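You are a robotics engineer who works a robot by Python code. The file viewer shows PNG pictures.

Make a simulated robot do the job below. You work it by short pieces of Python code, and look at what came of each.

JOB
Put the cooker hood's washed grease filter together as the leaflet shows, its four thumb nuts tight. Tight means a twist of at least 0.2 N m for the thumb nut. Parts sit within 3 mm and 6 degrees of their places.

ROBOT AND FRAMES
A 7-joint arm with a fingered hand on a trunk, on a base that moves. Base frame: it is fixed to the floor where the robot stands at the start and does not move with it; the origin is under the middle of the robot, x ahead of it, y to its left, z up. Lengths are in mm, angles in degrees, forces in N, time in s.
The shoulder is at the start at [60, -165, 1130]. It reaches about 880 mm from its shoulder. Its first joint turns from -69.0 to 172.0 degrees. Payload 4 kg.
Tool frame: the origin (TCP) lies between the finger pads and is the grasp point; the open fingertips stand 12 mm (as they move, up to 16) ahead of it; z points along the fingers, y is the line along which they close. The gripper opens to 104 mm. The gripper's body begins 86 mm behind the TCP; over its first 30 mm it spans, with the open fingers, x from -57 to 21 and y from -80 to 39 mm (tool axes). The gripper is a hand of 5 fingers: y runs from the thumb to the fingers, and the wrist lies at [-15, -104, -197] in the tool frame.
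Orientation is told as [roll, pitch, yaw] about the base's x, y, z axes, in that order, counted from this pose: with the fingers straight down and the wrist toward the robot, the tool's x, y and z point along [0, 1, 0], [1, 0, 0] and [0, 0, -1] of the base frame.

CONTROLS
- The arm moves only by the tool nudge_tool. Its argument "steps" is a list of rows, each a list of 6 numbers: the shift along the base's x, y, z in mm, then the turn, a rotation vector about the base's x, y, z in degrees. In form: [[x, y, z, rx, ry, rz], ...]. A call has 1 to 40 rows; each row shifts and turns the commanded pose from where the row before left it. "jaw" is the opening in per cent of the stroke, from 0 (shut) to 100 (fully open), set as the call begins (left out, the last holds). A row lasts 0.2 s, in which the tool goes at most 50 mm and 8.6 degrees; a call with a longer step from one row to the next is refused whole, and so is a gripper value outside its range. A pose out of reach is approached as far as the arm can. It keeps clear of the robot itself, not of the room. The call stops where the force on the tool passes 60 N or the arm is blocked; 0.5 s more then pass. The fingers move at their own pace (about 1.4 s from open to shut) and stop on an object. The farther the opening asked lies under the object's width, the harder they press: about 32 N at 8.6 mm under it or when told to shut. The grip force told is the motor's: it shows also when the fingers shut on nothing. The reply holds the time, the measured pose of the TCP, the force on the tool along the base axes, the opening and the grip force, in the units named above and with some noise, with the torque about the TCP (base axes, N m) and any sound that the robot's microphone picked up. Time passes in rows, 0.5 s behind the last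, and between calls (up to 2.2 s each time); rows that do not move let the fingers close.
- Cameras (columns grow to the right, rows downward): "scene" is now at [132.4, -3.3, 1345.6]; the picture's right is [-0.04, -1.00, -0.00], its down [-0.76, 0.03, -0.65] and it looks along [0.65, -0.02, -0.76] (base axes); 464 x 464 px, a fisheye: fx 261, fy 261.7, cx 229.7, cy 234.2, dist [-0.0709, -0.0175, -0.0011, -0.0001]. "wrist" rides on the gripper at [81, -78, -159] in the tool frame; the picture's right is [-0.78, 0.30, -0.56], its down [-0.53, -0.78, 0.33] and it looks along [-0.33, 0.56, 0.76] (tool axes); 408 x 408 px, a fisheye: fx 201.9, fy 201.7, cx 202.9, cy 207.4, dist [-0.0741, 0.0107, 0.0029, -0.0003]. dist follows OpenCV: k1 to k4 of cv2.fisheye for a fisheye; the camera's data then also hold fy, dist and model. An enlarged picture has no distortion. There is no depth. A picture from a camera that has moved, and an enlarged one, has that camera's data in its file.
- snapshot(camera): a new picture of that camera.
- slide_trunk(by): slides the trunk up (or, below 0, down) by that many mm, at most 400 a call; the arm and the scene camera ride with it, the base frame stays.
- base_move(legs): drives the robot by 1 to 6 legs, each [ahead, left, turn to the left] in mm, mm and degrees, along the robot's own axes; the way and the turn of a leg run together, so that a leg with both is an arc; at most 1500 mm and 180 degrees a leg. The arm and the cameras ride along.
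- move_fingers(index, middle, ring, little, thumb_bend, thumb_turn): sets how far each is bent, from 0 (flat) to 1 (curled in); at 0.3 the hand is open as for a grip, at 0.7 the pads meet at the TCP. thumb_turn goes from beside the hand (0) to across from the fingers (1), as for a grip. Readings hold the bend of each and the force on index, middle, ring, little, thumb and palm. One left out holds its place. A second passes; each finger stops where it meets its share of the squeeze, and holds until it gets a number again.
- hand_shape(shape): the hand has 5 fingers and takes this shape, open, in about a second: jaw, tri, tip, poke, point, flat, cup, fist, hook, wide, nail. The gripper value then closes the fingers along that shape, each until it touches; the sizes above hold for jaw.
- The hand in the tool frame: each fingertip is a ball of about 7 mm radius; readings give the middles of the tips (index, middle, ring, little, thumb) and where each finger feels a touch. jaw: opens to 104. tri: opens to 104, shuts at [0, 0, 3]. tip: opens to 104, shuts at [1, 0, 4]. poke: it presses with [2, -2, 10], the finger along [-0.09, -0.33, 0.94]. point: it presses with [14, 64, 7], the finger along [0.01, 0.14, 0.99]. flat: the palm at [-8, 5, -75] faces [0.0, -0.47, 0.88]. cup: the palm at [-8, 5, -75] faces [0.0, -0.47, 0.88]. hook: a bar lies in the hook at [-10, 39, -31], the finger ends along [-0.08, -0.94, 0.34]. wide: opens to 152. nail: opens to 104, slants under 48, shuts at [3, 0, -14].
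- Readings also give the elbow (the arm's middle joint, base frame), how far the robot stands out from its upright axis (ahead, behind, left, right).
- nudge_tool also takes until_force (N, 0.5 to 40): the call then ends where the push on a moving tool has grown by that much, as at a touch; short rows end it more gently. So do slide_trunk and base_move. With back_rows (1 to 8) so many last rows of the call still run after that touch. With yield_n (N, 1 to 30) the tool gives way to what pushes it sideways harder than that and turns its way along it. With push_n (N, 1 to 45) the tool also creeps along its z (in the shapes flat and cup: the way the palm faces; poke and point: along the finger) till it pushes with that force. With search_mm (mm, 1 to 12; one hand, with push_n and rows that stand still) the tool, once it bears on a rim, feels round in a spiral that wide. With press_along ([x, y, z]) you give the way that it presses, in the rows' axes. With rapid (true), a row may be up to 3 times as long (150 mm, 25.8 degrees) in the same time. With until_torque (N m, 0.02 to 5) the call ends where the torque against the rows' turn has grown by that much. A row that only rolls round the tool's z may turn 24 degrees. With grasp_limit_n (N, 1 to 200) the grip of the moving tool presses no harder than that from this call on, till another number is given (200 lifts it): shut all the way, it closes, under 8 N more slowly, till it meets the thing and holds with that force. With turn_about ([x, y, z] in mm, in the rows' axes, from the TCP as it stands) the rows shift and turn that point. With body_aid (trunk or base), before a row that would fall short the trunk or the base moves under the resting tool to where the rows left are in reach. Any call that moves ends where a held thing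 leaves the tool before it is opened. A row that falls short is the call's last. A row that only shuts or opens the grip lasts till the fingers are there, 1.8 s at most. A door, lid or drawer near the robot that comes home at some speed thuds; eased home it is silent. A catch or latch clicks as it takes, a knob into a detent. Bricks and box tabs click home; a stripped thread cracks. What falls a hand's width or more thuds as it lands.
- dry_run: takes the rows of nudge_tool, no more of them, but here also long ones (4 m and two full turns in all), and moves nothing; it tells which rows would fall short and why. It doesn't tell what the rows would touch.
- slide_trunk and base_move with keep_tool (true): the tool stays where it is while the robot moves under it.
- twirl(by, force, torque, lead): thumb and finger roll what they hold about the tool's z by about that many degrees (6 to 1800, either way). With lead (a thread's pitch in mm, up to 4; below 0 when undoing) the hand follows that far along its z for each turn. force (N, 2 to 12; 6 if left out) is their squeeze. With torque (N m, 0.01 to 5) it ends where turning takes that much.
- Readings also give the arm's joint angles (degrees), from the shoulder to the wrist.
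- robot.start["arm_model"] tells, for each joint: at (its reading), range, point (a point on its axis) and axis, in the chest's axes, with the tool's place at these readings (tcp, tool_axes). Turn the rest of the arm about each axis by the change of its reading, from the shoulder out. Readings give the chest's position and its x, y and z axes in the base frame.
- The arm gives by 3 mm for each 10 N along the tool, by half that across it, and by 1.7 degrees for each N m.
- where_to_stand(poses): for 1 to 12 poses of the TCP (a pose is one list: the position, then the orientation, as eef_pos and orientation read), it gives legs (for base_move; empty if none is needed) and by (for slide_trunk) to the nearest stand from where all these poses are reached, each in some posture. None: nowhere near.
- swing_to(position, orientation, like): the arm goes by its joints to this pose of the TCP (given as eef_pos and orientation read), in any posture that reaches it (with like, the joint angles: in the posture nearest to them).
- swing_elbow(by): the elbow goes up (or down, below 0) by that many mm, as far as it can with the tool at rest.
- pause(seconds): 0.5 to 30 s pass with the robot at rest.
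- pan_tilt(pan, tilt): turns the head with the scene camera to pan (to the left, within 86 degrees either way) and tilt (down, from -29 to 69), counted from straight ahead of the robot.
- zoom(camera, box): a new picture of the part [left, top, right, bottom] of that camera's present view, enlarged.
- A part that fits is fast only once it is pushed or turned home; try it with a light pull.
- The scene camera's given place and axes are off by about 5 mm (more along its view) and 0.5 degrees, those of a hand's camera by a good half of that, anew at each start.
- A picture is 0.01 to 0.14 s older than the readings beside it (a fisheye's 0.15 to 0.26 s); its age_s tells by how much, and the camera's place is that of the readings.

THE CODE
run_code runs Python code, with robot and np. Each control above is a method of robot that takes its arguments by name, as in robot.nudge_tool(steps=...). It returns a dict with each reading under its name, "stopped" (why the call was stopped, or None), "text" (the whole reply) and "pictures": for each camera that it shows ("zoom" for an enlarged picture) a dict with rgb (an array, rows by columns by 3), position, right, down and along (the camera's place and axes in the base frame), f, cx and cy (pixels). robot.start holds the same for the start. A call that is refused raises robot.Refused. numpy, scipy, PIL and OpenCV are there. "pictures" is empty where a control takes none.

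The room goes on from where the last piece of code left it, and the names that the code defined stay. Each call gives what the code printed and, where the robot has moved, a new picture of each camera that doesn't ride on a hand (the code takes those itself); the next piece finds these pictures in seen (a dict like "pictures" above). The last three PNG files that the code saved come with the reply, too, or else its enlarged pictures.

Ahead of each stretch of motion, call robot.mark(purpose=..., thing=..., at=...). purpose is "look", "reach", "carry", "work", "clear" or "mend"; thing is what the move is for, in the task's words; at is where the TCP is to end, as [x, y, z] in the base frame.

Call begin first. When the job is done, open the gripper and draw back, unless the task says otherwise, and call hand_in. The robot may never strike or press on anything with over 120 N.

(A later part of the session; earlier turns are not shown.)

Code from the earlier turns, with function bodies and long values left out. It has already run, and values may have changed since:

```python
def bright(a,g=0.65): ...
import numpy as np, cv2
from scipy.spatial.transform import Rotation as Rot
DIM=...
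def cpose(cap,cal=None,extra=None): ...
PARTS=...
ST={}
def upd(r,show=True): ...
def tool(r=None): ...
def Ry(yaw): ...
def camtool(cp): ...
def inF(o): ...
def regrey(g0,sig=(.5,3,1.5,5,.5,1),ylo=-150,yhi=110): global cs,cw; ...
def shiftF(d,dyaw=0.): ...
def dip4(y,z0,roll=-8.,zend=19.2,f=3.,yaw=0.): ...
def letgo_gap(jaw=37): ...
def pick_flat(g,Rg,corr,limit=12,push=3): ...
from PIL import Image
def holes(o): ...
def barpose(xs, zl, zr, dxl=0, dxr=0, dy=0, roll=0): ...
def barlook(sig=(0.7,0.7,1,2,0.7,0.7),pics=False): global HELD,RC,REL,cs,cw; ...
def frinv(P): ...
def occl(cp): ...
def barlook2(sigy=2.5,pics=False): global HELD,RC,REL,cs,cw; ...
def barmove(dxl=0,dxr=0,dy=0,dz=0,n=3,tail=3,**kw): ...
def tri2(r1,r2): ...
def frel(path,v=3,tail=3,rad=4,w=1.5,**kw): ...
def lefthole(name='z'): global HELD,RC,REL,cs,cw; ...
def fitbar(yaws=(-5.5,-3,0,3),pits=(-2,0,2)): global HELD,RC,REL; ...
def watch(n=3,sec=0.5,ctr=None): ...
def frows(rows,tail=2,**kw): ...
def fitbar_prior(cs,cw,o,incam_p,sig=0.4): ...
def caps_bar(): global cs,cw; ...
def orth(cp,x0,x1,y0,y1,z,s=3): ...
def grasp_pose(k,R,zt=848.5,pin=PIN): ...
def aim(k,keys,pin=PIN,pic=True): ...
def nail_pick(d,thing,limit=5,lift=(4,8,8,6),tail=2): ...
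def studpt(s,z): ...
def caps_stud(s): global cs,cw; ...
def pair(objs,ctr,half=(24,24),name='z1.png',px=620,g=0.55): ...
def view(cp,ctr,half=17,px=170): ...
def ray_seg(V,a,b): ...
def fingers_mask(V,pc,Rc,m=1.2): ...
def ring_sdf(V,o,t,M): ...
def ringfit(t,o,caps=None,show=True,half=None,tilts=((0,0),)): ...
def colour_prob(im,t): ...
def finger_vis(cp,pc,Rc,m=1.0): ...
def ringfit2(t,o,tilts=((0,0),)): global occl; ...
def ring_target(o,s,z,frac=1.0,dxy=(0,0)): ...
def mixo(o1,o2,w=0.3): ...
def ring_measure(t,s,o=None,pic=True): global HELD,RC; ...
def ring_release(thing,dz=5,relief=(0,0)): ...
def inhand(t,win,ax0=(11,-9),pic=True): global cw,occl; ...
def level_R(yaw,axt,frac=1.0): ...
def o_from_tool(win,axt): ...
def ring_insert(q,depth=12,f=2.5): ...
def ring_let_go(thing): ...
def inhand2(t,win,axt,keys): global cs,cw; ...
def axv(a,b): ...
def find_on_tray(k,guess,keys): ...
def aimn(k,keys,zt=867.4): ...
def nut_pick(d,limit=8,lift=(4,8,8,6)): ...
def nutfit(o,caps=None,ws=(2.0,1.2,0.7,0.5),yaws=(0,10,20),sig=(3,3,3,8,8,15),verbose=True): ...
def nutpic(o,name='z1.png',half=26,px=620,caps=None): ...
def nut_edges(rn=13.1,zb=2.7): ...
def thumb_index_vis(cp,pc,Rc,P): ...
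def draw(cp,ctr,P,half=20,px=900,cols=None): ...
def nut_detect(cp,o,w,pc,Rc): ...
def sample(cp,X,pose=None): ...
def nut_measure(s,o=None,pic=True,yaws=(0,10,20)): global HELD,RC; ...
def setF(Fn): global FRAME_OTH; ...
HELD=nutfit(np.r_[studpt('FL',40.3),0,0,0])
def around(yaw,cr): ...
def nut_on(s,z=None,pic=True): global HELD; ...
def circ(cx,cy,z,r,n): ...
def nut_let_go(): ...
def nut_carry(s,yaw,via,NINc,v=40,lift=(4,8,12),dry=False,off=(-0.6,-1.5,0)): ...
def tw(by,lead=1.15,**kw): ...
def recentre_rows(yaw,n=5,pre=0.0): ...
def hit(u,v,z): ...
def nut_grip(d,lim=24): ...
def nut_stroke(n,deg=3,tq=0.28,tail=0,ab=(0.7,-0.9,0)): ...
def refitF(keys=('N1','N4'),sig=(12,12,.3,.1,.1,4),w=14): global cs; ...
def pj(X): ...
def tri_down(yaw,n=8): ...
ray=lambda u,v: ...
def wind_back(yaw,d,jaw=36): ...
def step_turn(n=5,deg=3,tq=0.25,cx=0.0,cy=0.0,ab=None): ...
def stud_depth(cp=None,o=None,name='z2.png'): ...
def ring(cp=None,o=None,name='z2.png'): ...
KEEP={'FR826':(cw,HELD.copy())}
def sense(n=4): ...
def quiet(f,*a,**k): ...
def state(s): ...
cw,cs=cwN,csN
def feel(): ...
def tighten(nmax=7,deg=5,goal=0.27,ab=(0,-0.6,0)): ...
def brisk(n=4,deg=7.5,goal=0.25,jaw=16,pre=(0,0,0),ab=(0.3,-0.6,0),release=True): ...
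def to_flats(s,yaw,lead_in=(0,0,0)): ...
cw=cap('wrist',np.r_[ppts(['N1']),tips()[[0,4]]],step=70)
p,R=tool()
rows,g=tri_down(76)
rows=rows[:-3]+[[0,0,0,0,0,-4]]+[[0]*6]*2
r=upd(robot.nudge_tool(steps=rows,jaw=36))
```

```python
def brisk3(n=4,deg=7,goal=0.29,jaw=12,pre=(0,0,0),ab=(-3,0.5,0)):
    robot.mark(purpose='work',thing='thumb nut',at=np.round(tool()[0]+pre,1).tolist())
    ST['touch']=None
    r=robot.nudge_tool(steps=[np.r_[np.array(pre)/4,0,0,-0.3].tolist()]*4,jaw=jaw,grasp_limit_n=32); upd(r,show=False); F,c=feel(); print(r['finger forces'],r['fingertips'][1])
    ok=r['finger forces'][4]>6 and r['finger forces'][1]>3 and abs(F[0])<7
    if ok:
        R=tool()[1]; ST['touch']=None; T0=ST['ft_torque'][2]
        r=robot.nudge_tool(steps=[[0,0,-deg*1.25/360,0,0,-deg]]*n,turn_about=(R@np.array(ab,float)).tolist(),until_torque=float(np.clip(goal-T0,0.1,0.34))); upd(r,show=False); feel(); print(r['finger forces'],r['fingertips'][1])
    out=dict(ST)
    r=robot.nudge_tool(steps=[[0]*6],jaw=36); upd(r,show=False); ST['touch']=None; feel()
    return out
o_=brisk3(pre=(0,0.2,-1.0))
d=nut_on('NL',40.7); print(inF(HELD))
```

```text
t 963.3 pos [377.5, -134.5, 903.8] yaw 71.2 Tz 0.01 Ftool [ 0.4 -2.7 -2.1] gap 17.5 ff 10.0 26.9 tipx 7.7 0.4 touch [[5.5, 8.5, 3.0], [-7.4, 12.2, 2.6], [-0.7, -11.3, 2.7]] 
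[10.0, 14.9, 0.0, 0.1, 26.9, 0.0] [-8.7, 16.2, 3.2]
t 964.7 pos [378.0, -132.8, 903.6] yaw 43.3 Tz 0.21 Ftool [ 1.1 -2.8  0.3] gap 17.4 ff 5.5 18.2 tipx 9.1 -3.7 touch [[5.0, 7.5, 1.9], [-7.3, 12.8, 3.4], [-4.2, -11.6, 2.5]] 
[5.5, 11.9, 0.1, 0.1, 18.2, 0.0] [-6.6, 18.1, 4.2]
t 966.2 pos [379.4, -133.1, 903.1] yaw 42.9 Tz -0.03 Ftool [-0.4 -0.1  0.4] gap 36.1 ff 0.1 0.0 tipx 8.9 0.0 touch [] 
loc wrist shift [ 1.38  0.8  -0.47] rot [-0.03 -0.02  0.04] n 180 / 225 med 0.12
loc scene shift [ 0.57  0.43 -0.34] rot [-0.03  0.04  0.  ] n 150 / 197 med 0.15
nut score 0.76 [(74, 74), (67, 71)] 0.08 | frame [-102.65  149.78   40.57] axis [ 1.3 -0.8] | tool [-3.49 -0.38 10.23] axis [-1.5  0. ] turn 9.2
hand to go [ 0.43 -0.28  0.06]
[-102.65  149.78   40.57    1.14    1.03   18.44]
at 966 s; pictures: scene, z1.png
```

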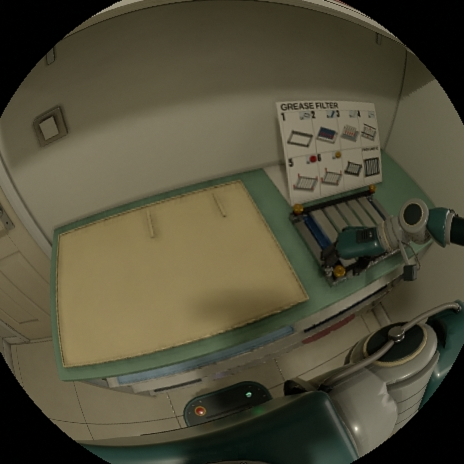

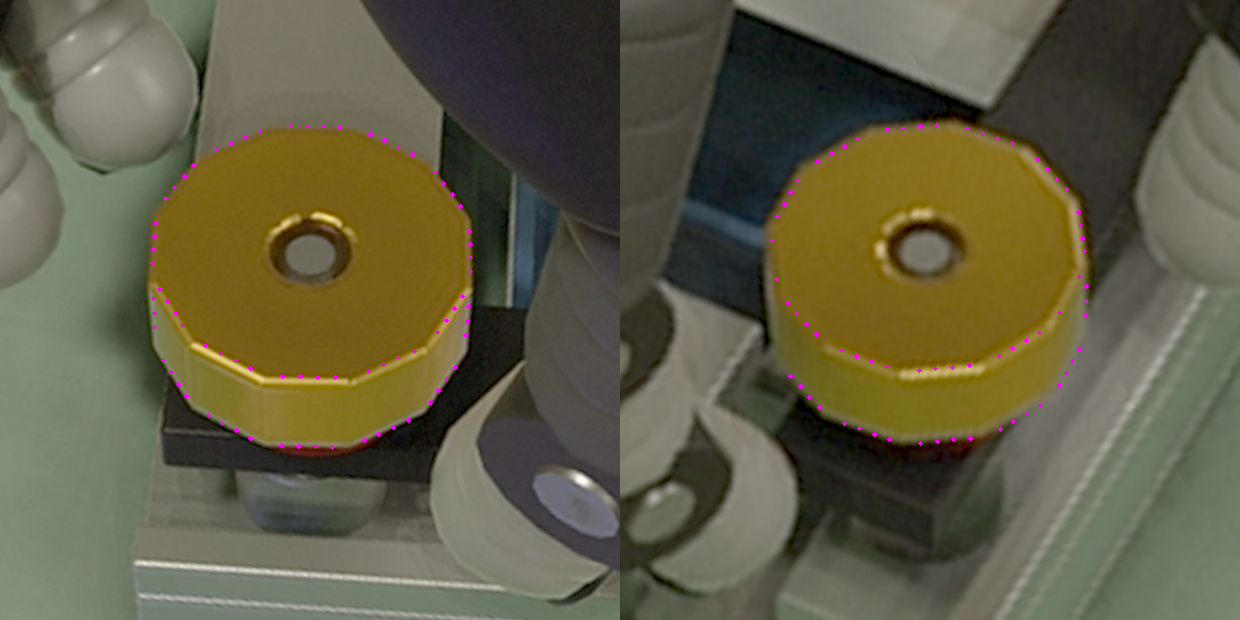

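```python
TC=np.array([-3.2,-0.5,10.6])
d=to_flats('NL',92,lead_in=(0,0,-1.2))
```

```text
t 968.0 stop: None | pos [378.4, -134.7, 903.0] [-0.3, 0.0, 92.2] F [0.9, -0.4, 1.5] T [0.02, -0.01, -0.02] gap 36.1 0.1 ff [0.0, 0.0, 0.1, 0.0, 0.0, 0.0] q [  43.  105.  -65.  115.  131.  -70. -103.]
    {'mean force': [-0.25, -0.01, 0.28], "joints allow a turn about the tool's z of": [100.0, -120.0]}
aimed [ 378.26 -135.54  903.46]
loc wrist shift [0.64 0.21 1.49] rot [0.   0.03 0.02] n 90 / 114 med 0.11
loc scene shift [ 0.45 -0.33 -0.53] rot [-0.03 -0.03 -0.03] n 204 / 228 med 0.07
nut score 0.56 [(70, 70), (26, 67)] 0.07 | frame [-102.95  149.52   41.47] axis [ 2.4 -1. ] | tool [-1.92 -0.72  9.36] axis [-2.5 -1.4] turn 9.4
hand to go [-1.28 -0.28  1.23]
[-102.95  149.52   41.47    1.68    1.93   18.65]
at 968 s; pictures: scene, z1.png
```

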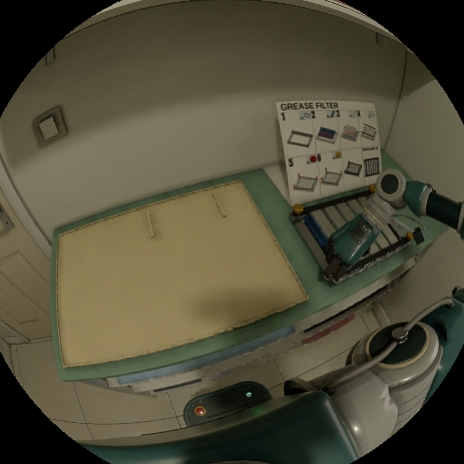

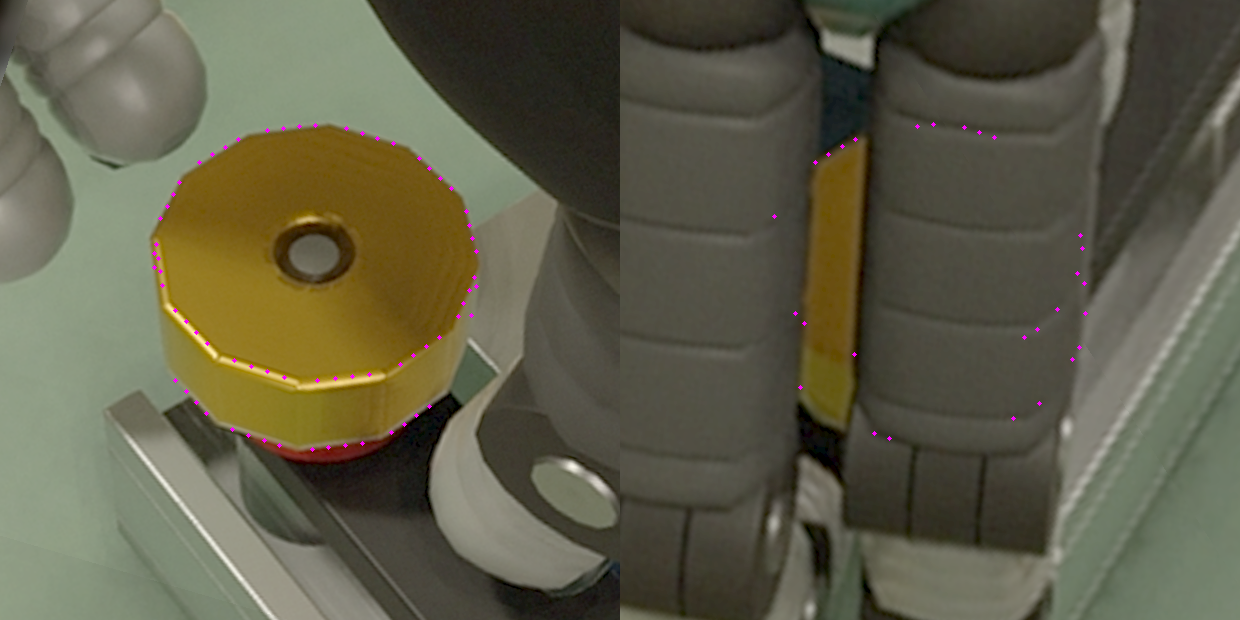

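```python
o_=brisk3(n=5,deg=8.2,goal=0.30,jaw=10,pre=(-0.6,0,0.3),ab=(-3,0.3,0))
d=nut_on('NL',40.6); print(inF(HELD)); im=stud_depth()
```

```text
t 969.2 pos [378.0, -136.4, 902.1] yaw 90.8 Tz 0.02 Ftool [-0.6 -4.8  0.2] gap 17.3 ff 8.8 28.0 tipx 8.1 -0.4 touch [[6.0, 8.6, 2.4], [-8.6, 12.7, 3.2], [-0.5, -11.5, 2.1]] 
[8.8, 14.4, 0.1, 0.1, 28.0, 0.0] [-7.7, 18.5, 2.5]
t 971.3 pos [378.0, -133.2, 901.9] yaw 50.3 Tz 0.2 Ftool [-0.1 -3.6 -0.3] gap 17.7 ff 12.1 24.0 tipx 8.1 -2.9 touch [[4.6, 9.4, 1.4], [-6.8, 14.6, 3.7], [-2.1, -12.2, 2.2]] 
[12.1, 12.7, 0.0, 0.1, 24.0, 0.0] [-9.4, 18.5, 4.2]
t 972.8 pos [377.7, -133.9, 902.7] yaw 50.1 Tz 0.03 Ftool [-0.4 -0.   0.3] gap 37.4 ff 0.1 0.0 tipx 8.8 -0.1 touch [] 
loc wrist shift [ 1.23  1.36 -0.4 ] rot [-0.02 -0.05  0.04] n 163 / 204 med 0.09
loc scene shift [ 0.47  0.24 -0.51] rot [-0.03  0.03 -0.02] n 158 / 202 med 0.13
nut score 0.79 [(68, 71), (67, 71)] 0.06 | frame [-102.51  149.71   40.54] axis [ 1.4 -0.8] | tool [-4.38  0.75 10.53] axis [-1.5 -0.1] turn 8.4
hand to go [1.71 0.2  0.06]
[-102.51  149.71   40.54    1.19    1.1    17.64]
stud centre on top plane 0.08 0.44 radius 1.86 tan 0.74 depth 0.59
at 973 s; pictures: scene, z1.png, z2.png
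```

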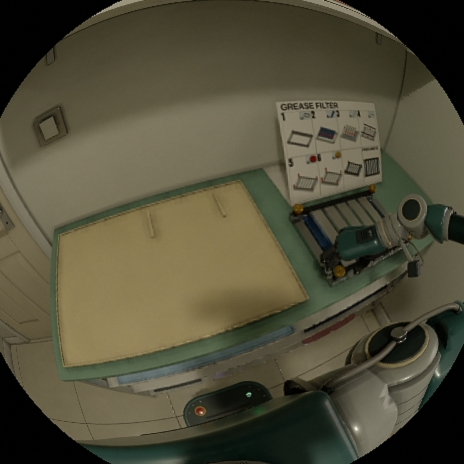

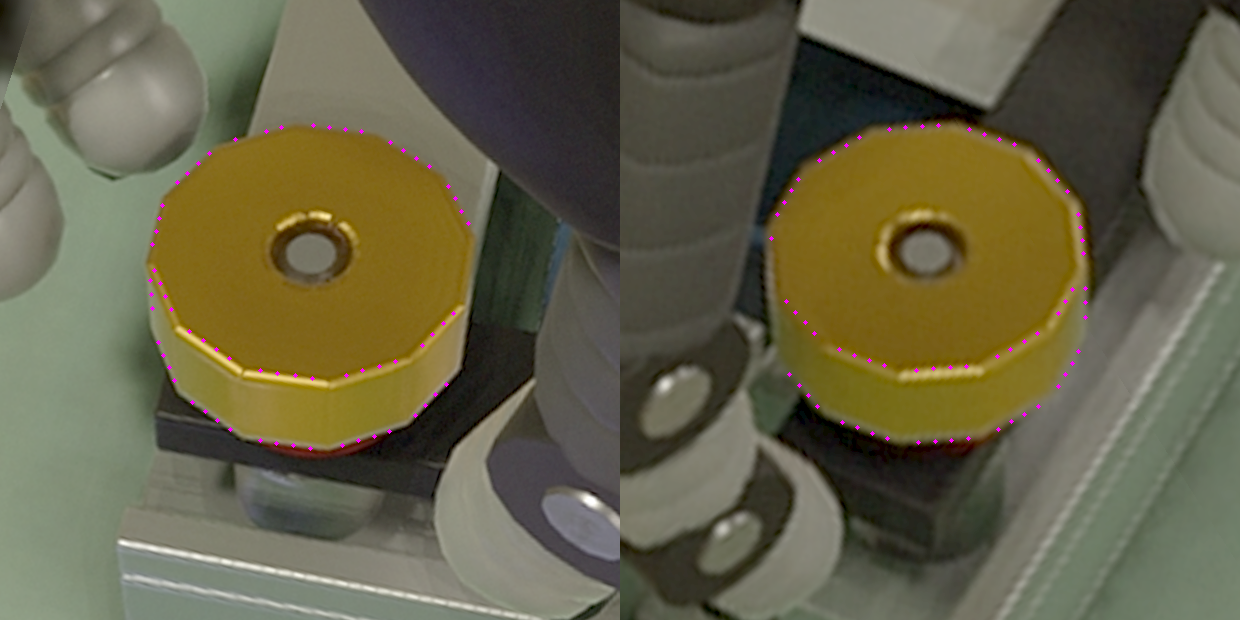

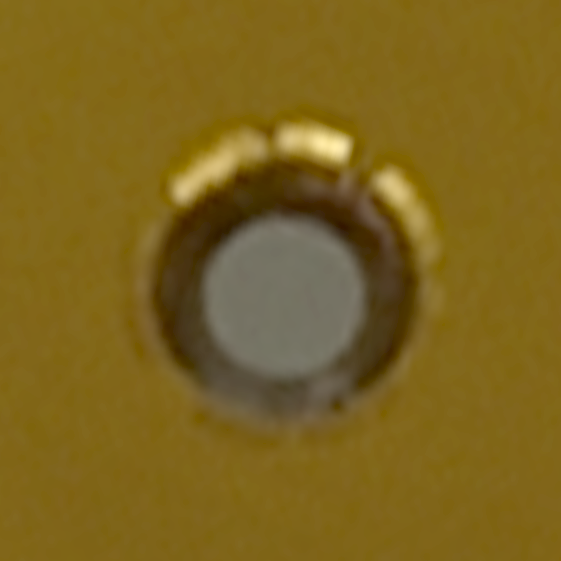

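```python
KEEP['NL973']=(cw,cs,HELD.copy())
def ring_scene(c,o):
    top=o[:3]+np.array([0,0,DIM['Hn']]); a=np.radians(np.arange(0,360,0.4)); rr=np.arange(2.0,5.5,0.03)
    P=top+rr[:,None,None]*np.stack([np.cos(a),np.sin(a),0*a],1)[None]
    return bright(np.clip(np.asarray(sample(c,P,cpose(c)),float),0,255).astype(np.uint8),0.55)
RS=[ring_scene(KEEP['NL946'][0],KEEP['NL946'][1]),ring_scene(cw,HELD),ring_scene(cs,HELD)]
def stroke3(s,yaw,pre,n=5,deg=8.2,goal=0.30,jaw=10,lead_in=(0,0,-1.0)):
    d=to_flats(s,yaw,lead_in=lead_in)
    pc,Rc=camtool(cw); o=nutfit(np.r_[studpt(s,40.55 if s=='NL' else 40.1),0,0,0],caps=[cw],sig=(1,1,.15,1,1,15)); c=Rc.T@(o[:3]-pc); print('nut in tool',c)
    e=Rc@(c-TC); e=np.clip(e*0.6,-1.2,1.2)
    if abs(c[0]-TC[0])<2.2: return brisk3(n=n,deg=deg,goal=goal,jaw=jaw,pre=tuple(e+np.array(pre)),ab=(-3,0.3,0))
    print('off centre: no grip')
o_=stroke3('NL',91.5,(0,0,0))
d=nut_on('NL',40.5); print(inF(HELD)); im=stud_depth()
RS+=[ring_scene(cw,HELD),ring_scene(cs,HELD)]; Image.fromarray(np.concatenate([RS[i] for i in(1,3,2,4)],0)).save('z3.png')
```

```text
t 974.5 stop: None | pos [379.1, -134.5, 902.9] [-0.2, -0.1, 91.2] F [-0.4, -0.6, 0.4] T [0.02, 0.01, 0.0] gap 37.5 0.0 ff [0.0, 0.0, 0.0, 0.0, 0.1, 0.0] q [  45.  106.  -66.  115.  131.  -69. -102.]
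    {'mean force': [-0.1, -0.04, 0.41], "joints allow a turn about the tool's z of": [100.0, -120.0]}
aimed [ 378.3  -135.72  902.76]
loc wrist shift [1.35 1.02 0.17] rot [ 0.02 -0.02  0.05] n 88 / 115 med 0.09
loc scene shift [-0.    0.06 -0.  ] rot [-0.03 -0.03 -0.03] n 207 / 231 med 0.07
nut score 0.54 [(68, 70), (31, 71)] 0.08 | frame [-102.78  149.38   41.38] axis [ 2.  -1.2] | tool [-2.48  0.02  9.2 ] axis [-1.9 -1.5] turn 8.7
hand to go [-0.74  0.51  1.4 ]
[-102.78  149.38   41.38    1.79    1.53   18.  ]
nut score 0.82 [(68, 70)] 0.04 | frame [-102.31  149.8    40.6 ] axis [ 1.5 -1.3] | tool [-3.01  0.36  9.97] axis [-1.3 -1.5] turn 8.4
nut in tool [-3.01  0.36  9.97]
t 975.8 pos [376.4, -135.6, 901.4] yaw 90.0 Tz -0.01 Ftool [ 3.7 -1.8 -0. ] gap 17.5 ff 9.5 21.7 tipx 8.2 3.1 touch [[4.4, 8.4, 3.5], [-8.1, 11.7, 3.2], [0.3, -11.9, 1.6]] 
[9.5, 14.1, 0.0, 0.0, 21.7, 0.0] [-9.9, 16.5, 2.8]
t 977.4 pos [378.1, -128.2, 902.2] yaw 49.6 Tz 0.09 Ftool [ 7.6  4.7 -0.2] gap 14.1 ff 0.0 11.0 tipx 7.5 4.4 touch [[-9.4, 12.3, 4.6], [0.8, -4.1, 1.9]] 
[0.0, 11.2, 0.0, 0.1, 11.0, 0.0] [-9.5, 17.1, 4.4]
t 980.2 pos [378.0, -125.1, 902.0] yaw 49.5 Tz -0.01 Ftool [-0.3 -0.8 -0.3] gap 38.8 ff 0.1 0.1 tipx 7.9 0.5 touch [] 
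loc wrist shift [-2.2   0.95  0.87] rot [ 0.01 -0.09 -0.12] n 129 / 203 med 0.25
loc scene shift [-0.66  0.99  0.38] rot [-0.06 -0.02  0.05] n 96 / 198 med 0.25
nut score 0.46 [(60, 71), (19, 71)] 0.06 | frame [-101.27  150.3    41.77] axis [ 1.2 -0.9] | tool [-12.23  -1.08   8.88] axis [-1.4  0.3] turn 6.9
hand to go [ 6.49 -6.3   1.7 ]
[-101.27  150.3    41.77    1.23    0.89   16.13]
stud centre on top plane 0.21 0.43 radius 1.85 tan 0.79 depth 0.55
at 980 s; pictures: scene, z1.png, z2.png, z3.png
```

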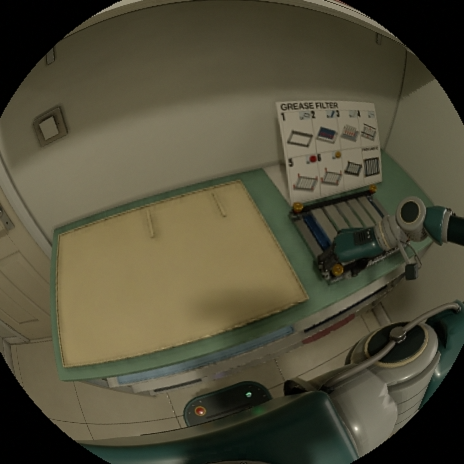

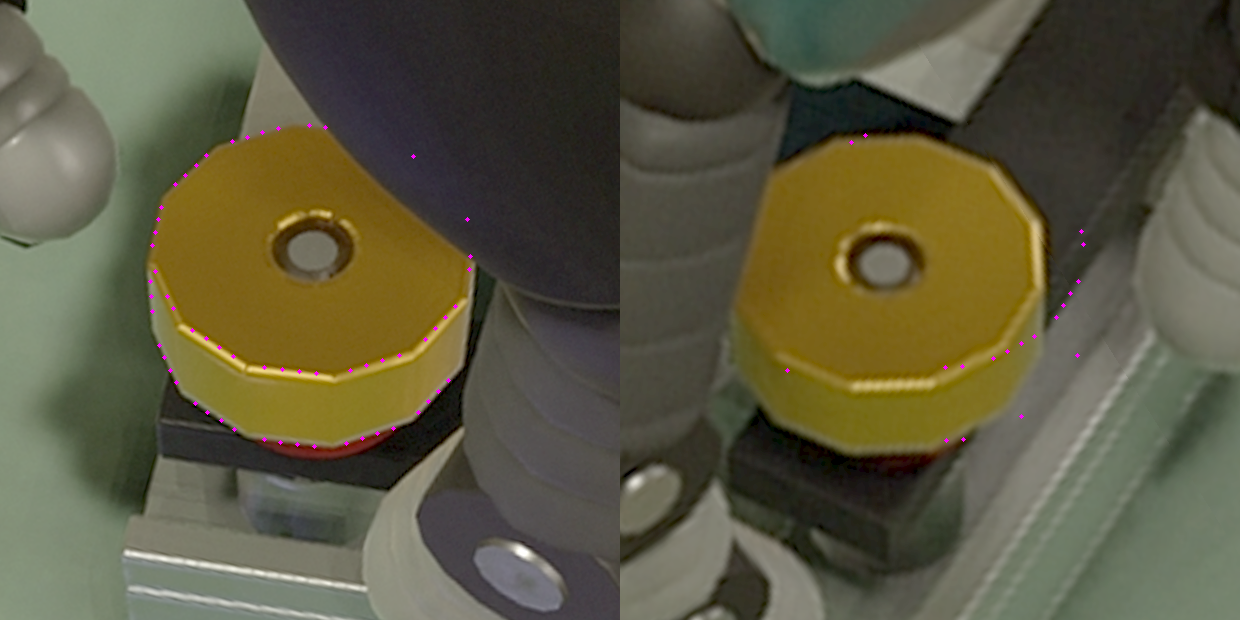

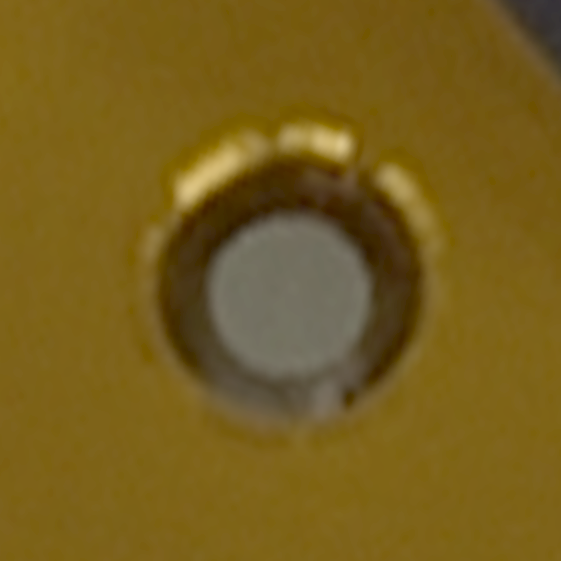

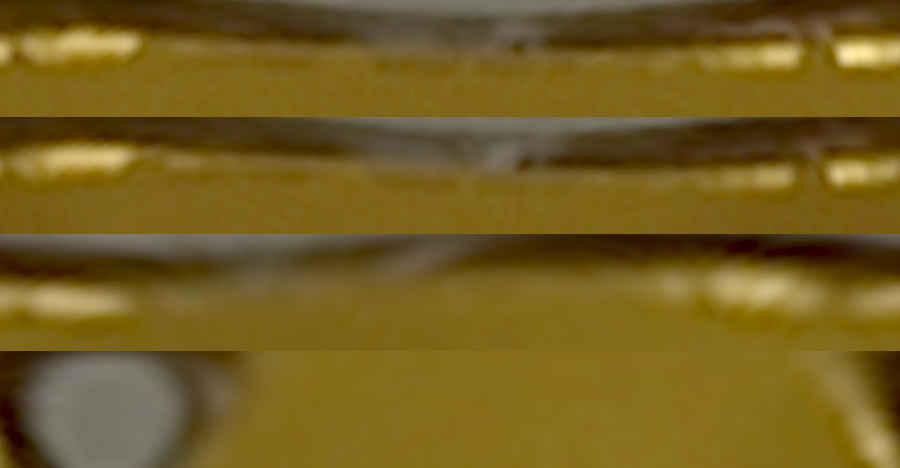

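```python
Fn=refitF(keys=(),sig=(6,6,.3,.1,.1,2),w=9); print(Fn,PARTS['F'][1]); setF(Fn)
d=nut_on('NL',40.5); print(inF(HELD))
```

```text
(array([ 461.98, -298.79,  852.35,   -0.02,   -0.07,  -10.33]), np.float64(0.5245328886082754))
(array([ 462.05, -299.03,  852.21,    0.04,   -0.06,  -10.34]), array([0.15, 0.17, 0.22, 0.03, 0.04, 0.03]), [(135, 392, 0.13)])
[ 462.05 -299.03  852.      0.      0.    -10.34] [ 459.53 -297.99  852.      0.      0.     -9.28]
loc wrist shift [ 1.6   1.22 -0.05] rot [ 0.02 -0.01 -0.04] n 103 / 137 med 0.06
loc scene shift [ 0.48  0.12 -0.44] rot [-0.03  0.03 -0.02] n 138 / 188 med 0.14
nut score 0.73 [(58, 71), (65, 71)] 0.05 | frame [-102.56  149.95   40.73] axis [ 0.9 -1. ] | tool [-12.45  -0.95   9.13] axis [-1.2  0.1] turn 6.5
hand to go [ 6.74 -6.36  1.45]
[-102.56  149.95   40.73    1.24    0.58   16.81]
at 980 s; pictures: z1.png
```

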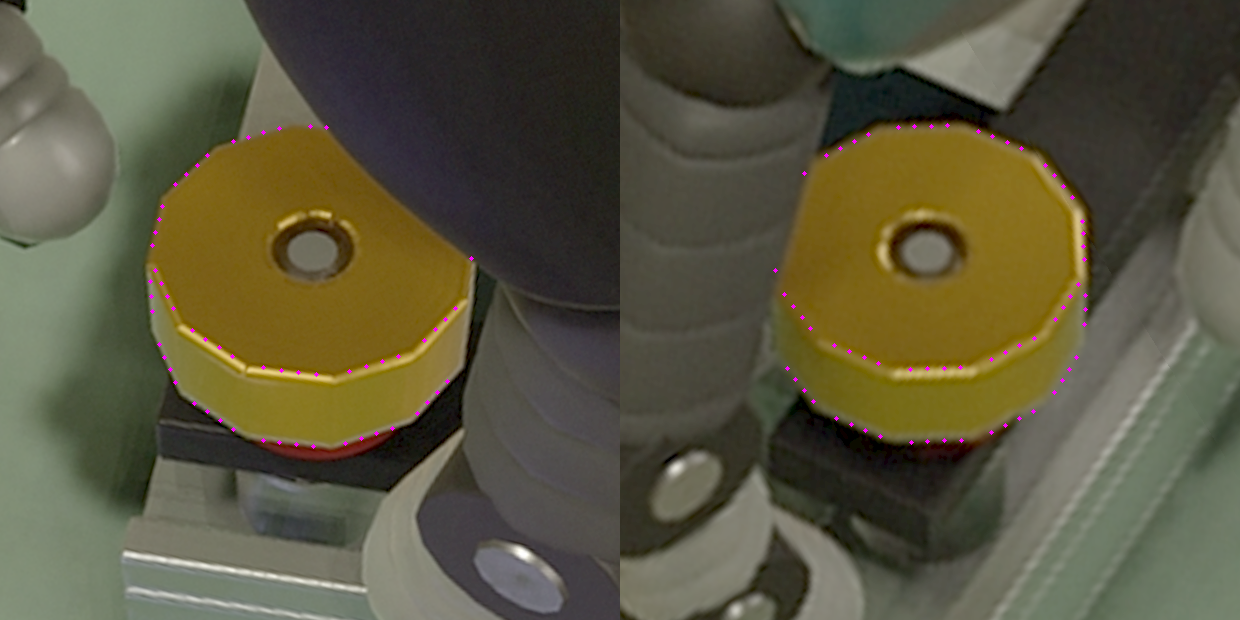

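```python
import re
def commanded():
    t=robot.dry_run(steps=[[0]*6])['text']; T=np.array(eval(t.split('(base frame): ')[1].split('\n')[0]))
    p,R=tool(); M=p+np.array(ST['fingertips'])@R.T
    return p+(T-M).mean(0)
print(commanded(), tool()[0])
```

```text
[ 378.96 -132.09  902.7 ] [ 378.  -125.1  902. ]
at 980 s; pictures: scene
```

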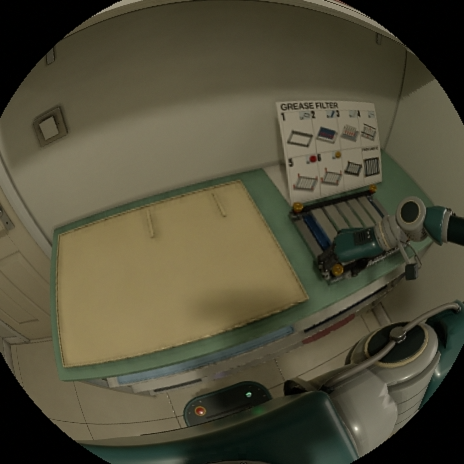

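```python
def nut_in_tool(s):
    pc,Rc=camtool(cw); o=nutfit(np.r_[studpt(s,40.5 if s=='NL' else 40.1),0,0,0],caps=[cw],sig=(1,1,.15,1,1,15)); return Rc.T@(o[:3]-pc)
def wind(s,yaw,over=4.5,bias=(0,0,0),jaw=None):
    pc,Rc=camtool(cw); p,R=tool(); Rn=Ry(yaw); g=HELD[:3]-Rn@TC+(p-pc)+np.array(bias); dp=g-commanded()
    rv=Rot.from_matrix(Ry(yaw+over)@R.T).as_rotvec(degrees=True); m=max(3,int(np.ceil(np.linalg.norm(rv)/8.4)))
    wt=np.r_[[.4,.35,.25],np.zeros(m-3)]
    robot.mark(purpose='work',thing='thumb nut',at=np.round(g,1).tolist())
    r=upd(robot.nudge_tool(steps=[np.r_[dp*a,rv/m].tolist() for a in wt]+[[0,0,0,0,0,-over]]+[[0]*6]*2,**({} if jaw is None else {'jaw':jaw}))); print('aimed',g,'commanded',commanded())
    nut_on(s,40.4); c=nut_in_tool(s); print('nut in tool',c); return c
TC=np.array([-2.0,-0.2,10.4])
c=wind('NL',88.5)
```

```text
t 982.1 stop: None | pos [384.8, -132.9, 903.6] [-0.2, 0.7, 88.0] F [-0.4, 0.0, 0.0] T [-0.03, 0.02, 0.03] gap 38.8 0.0 ff [0.1, 0.0, 0.1, 0.0, 0.0, 0.0] q [ 43. 106. -65. 116. 131. -67. -99.]
    {'mean force': [-0.16, 0.16, -0.2], "joints allow a turn about the tool's z of": [90.0, -120.0]}
aimed [ 384.9  -133.58  903.24] commanded [ 384.97 -133.62  903.22]
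loc wrist shift [1.97 0.39 0.37] rot [ 0.04 -0.01 -0.03] n 85 / 108 med 0.09
loc scene shift [ 0.02 -0.2  -0.11] rot [-0.04 -0.02 -0.08] n 205 / 224 med 0.07
nut score 0.67 [(66, 70), (43, 64)] 0.05 | frame [-102.48  149.9    40.98] axis [ 2.  -1.1] | tool [-1.54 -0.85 11.04] axis [-2.1 -2.1] turn 6.8
hand to go [-0.48 -0.65 -0.63]
nut score 0.78 [(66, 70)] 0.04 | frame [-102.19  150.08   40.56] axis [ 1.5 -0.9] | tool [-1.85 -0.71 11.47] axis [-1.7 -1.9] turn 6.6
nut in tool [-1.85 -0.71 11.47]
at 982 s; pictures: scene, z1.png
```

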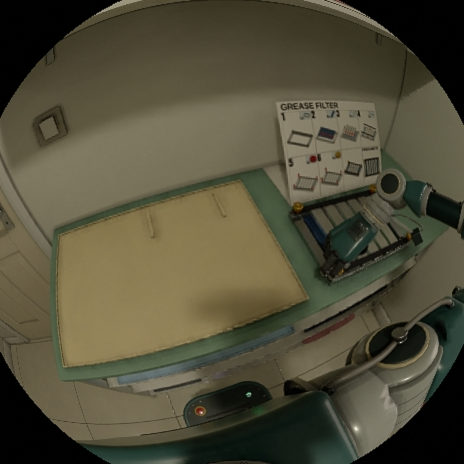

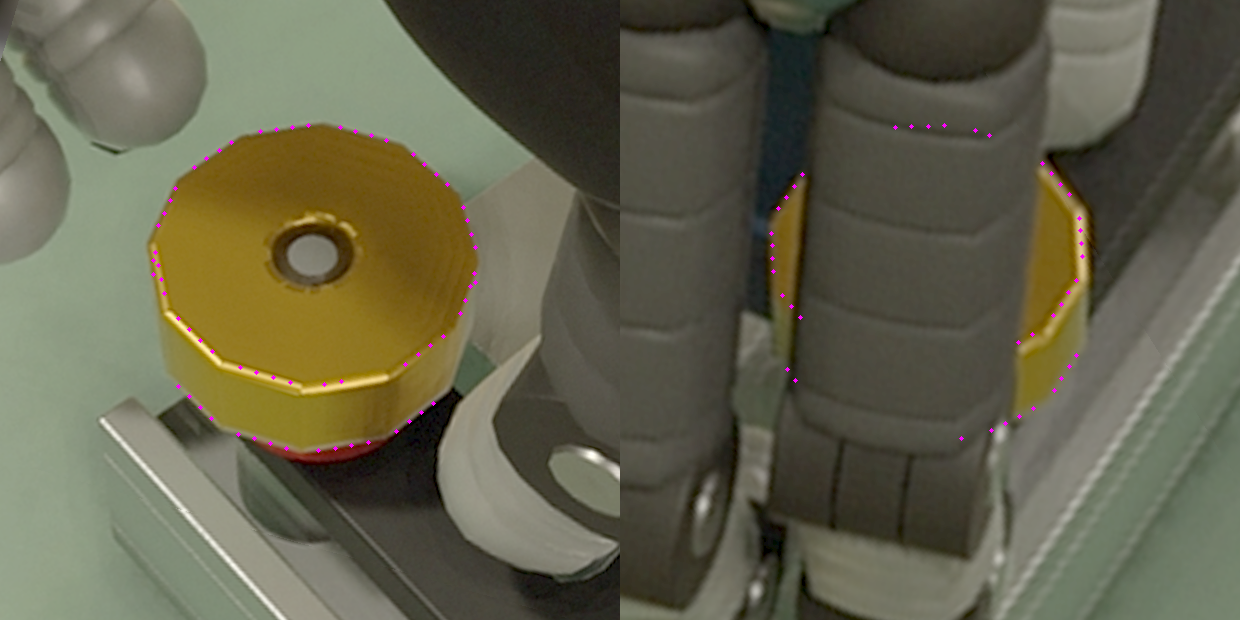

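```python
o_=brisk3(n=5,deg=8,goal=0.29,jaw=10,pre=(0,0,-0.5),ab=(-2.2,0,0))
d=nut_on('NL',40.5); print(inF(HELD)); im=stud_depth()
```

```text
t 983.4 pos [384.8, -134.4, 901.9] yaw 86.9 Tz 0.01 Ftool [ 2.9 -2.4  0.3] gap 16.0 ff 8.4 22.3 tipx 9.4 4.4 touch [[5.1, 9.7, 3.0], [-7.9, 11.4, 4.1], [1.6, -11.9, 2.2]] 
[8.4, 15.2, 0.1, 0.0, 22.3, 0.0] [-9.5, 15.3, 4.7]
t 985.0 pos [384.6, -131.4, 902.2] yaw 47.3 Tz 0.21 Ftool [ 5.2 -3.7  0.7] gap 15.7 ff 5.4 17.5 tipx 7.9 -5.3 touch [[4.7, 7.0, 2.6], [-8.8, 11.2, 4.0], [-3.4, -13.7, 2.2]] 
[5.4, 12.0, 0.1, 0.0, 17.5, 0.0] [-9.2, 16.1, 3.7]
t 987.5 pos [384.7, -131.7, 901.7] yaw 47.7 Tz 0.01 Ftool [-0.2 -0.1 -0. ] gap 37.2 ff 0.0 0.0 tipx 8.7 0.2 touch [] 
loc wrist shift [ 2.68  1.21 -0.71] rot [ 0.01 -0.01 -0.01] n 164 / 211 med 0.08
loc scene shift [ 0.3  -0.13 -0.4 ] rot [-0.04  0.01 -0.05] n 156 / 201 med 0.14
nut score 0.77 [(68, 70), (72, 74)] 0.06 | frame [-102.52  149.88   40.75] axis [ 1.4 -0.6] | tool [-4.97 -0.2   8.59] axis [-1.3 -0. ] turn 27.5
hand to go [ 2.2 -2.   1.8]
[-102.52  149.88   40.75    0.79    1.31    7.85]
stud centre on top plane 0.04 0.41 radius 1.85 tan 0.75 depth 0.55
at 988 s; pictures: scene, z1.png, z2.png
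```

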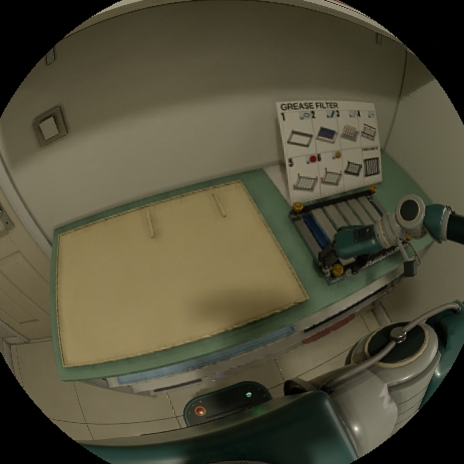

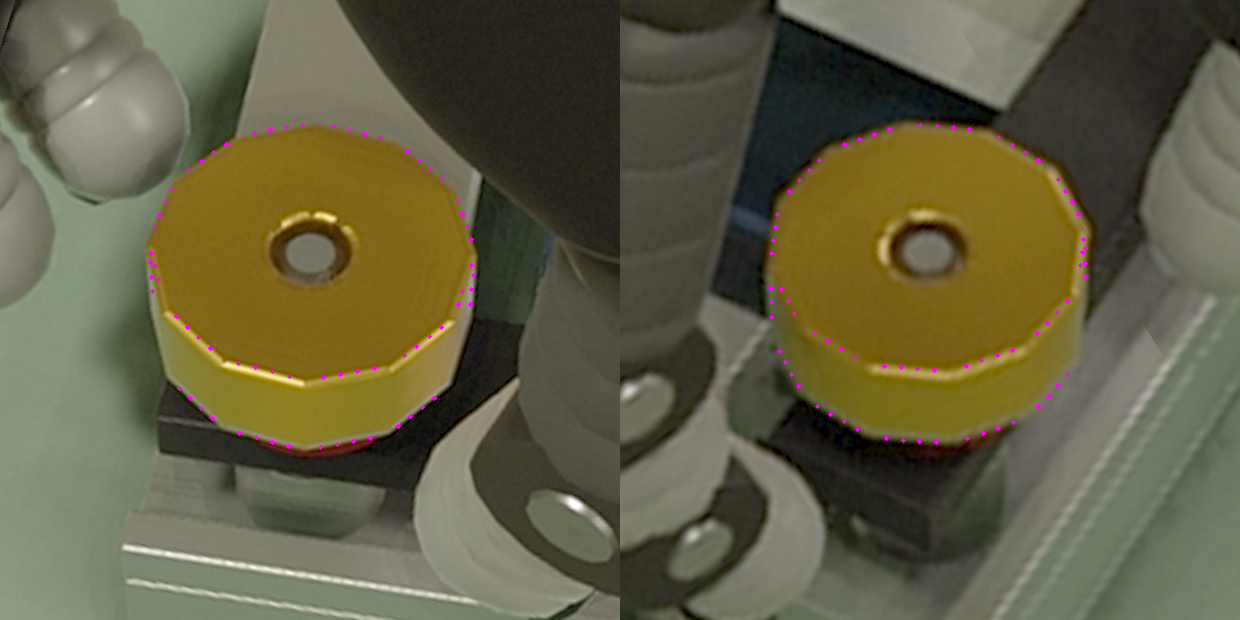

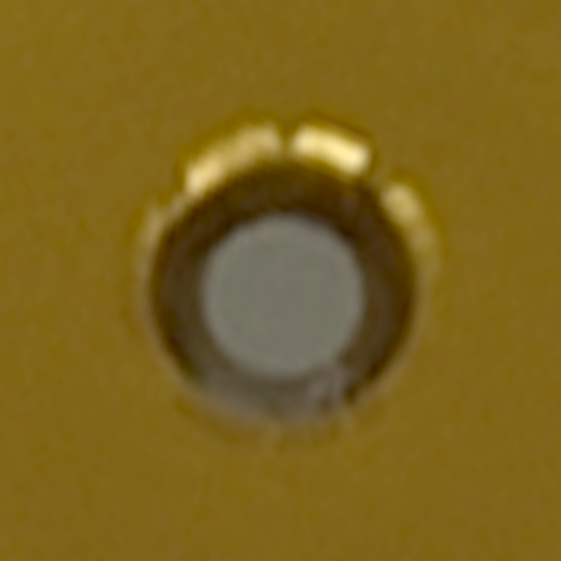

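```python
TC=np.array([-1.0,-0.2,10.4])
c=wind('NL',75.7)
```

```text
t 989.0 stop: None | pos [387.3, -134.9, 904.1] [-0.6, 0.3, 75.0] F [0.3, -0.6, 0.0] T [0.01, -0.02, -0.01] gap 37.2 0.1 ff [0.0, 0.1, 0.1, 0.0, 0.0, 0.0] q [ 44. 110. -69. 118. 134. -58. -93.]
    {'mean force': [-0.01, -0.23, -0.05], "joints allow a turn about the tool's z of": [80.0, -140.0]}
aimed [ 387.27 -134.76  903.49] commanded [ 387.48 -134.55  903.36]
loc wrist shift [1.48 2.45 1.2 ] rot [ 0.06 -0.1  -0.14] n 116 / 137 med 0.08
loc scene shift [ 0.19 -0.31 -0.41] rot [-0.04 -0.02 -0.06] n 209 / 245 med 0.08
nut score 0.7 [(70, 70), (46, 69)] 0.04 | frame [-102.69  149.94   40.97] axis [ 1.7 -0.7] | tool [ 1.39  0.25 10.98] axis [-2.4 -1.1] turn 28.4
hand to go [-2.19  1.04 -0.61]
nut score 0.84 [(70, 70)] 0.05 | frame [-102.41  150.09   40.54] axis [ 1.4 -0.5] | tool [ 1.13  0.42 11.41] axis [-2.1 -1. ] turn 28.4
nut in tool [ 1.13  0.42 11.41]
at 989 s; pictures: scene, z1.png
```

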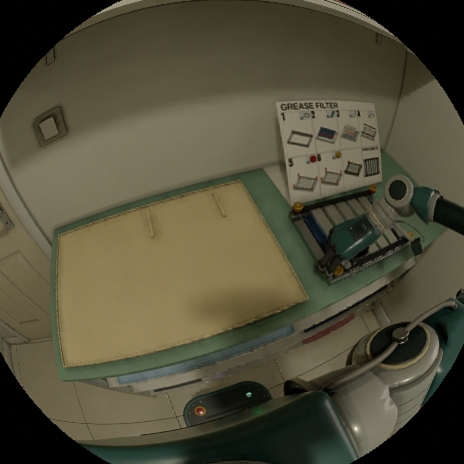

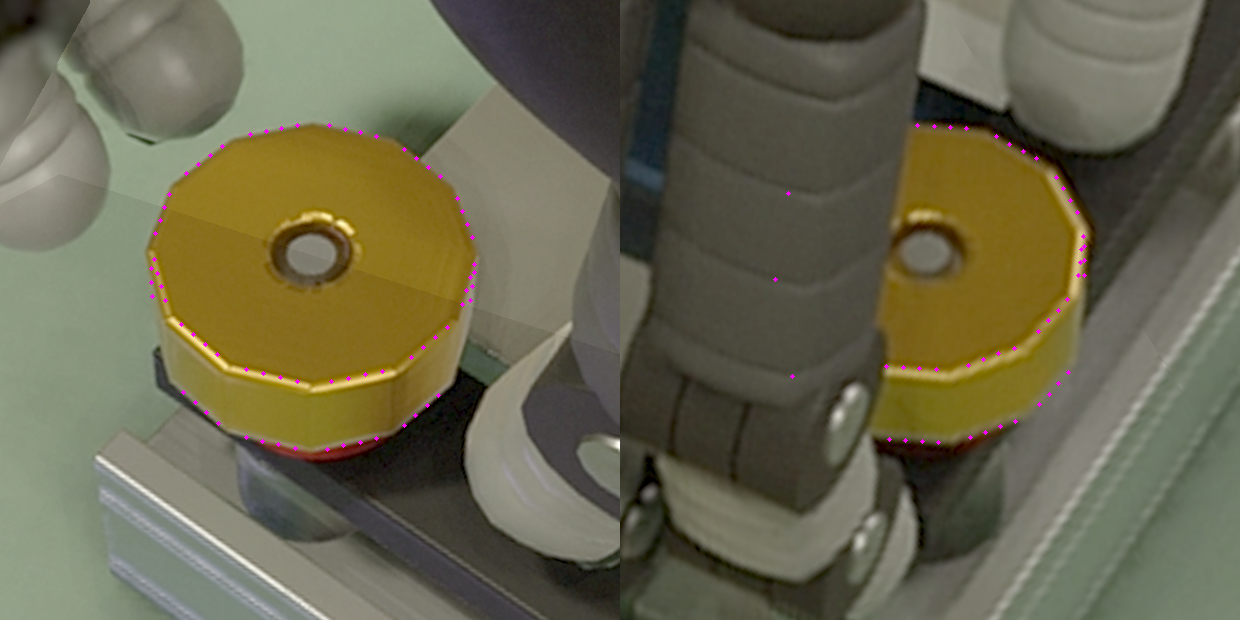

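```python
r=upd(robot.nudge_tool(steps=[[-1.5,0.6,-0.5,0,0,-0.5],[0]*6,[0]*6]))
quiet(nut_on,'NL',40.5); c=nut_in_tool('NL'); print(c)
if -2.4<c[0]<0.4:
    o_=brisk3(n=5,deg=8,goal=0.30,jaw=7,pre=(0,0,0),ab=(-1.5,0,0))
    d=nut_on('NL',40.5); print(inF(HELD)); im=stud_depth()
```

```text
t 989.7 stop: None | pos [386.3, -133.8, 903.1] [-0.6, 0.3, 74.3] F [0.2, -0.1, -0.1] T [-0.03, -0.04, 0.01] gap 37.2 0.1 ff [0.1, 0.1, 0.1, 0.1, 0.1, 0.0] q [ 44. 110. -69. 118. 134. -57. -93.]
    {'mean force': [-0.03, -0.1, -0.22], "joints allow a turn about the tool's z of": [80.0, -140.0]}
nut score 0.83 [(70, 70)] 0.06 | frame [-102.33  150.02   40.55] axis [ 1.5 -0.8] | tool [-1.15 -0.07 10.94] axis [-2.2 -1.1] turn 28.8
[-1.15 -0.07 10.94]
t 991.0 pos [385.8, -134.7, 903.7] yaw 73.1 Tz -0.05 Ftool [1.9 0.5 0.2] gap 16.3 ff 9.6 20.5 tipx 9.7 2.4 touch [[8.1, 8.9, 4.4], [-7.2, 11.3, 4.0], [0.2, -12.6, 3.1]] 
[9.6, 10.7, 0.1, 0.0, 20.5, 0.0] [-8.9, 14.9, 3.8]
t 992.5 pos [384.8, -131.7, 901.9] yaw 33.3 Tz 0.24 Ftool [ 3.8 -2.8 -0.4] gap 14.7 ff 18.9 23.5 tipx 10.6 -7.1 touch [[6.0, 8.0, 3.2], [-13.3, 9.8, 2.3], [-6.4, -11.6, 1.5]] 
[18.9, 12.3, 0.0, 0.1, 23.5, 0.1] [-16.0, 14.1, 2.8]
t 994.8 pos [386.1, -133.2, 901.0] yaw 33.6 Tz 0.01 Ftool [ 0.  -0.6 -0.5] gap 37.3 ff 0.1 0.1 tipx 9.1 0.2 touch [] 
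loc wrist shift [ 1.16  0.86 -0.5 ] rot [-0.   -0.02 -0.08] n 152 / 199 med 0.07
loc scene shift [-0.44  0.26 -0.1 ] rot [-0.05 -0.   -0.08] n 145 / 193 med 0.13
nut score 0.77 [(67, 70), (68, 70)] 0.05 | frame [-102.43  149.8    40.34] axis [ 1.3 -0.3] | tool [-1.25  0.46  8.45] axis [-1.5  0.7] turn 21.4
hand to go [0.68 0.17 1.95]
[-102.43  149.8    40.34    0.91    0.97   31.74]
stud centre on top plane -0.02 0.41 radius 1.82 tan 0.75 depth 0.55
at 995 s; pictures: scene, z1.png, z2.png
```

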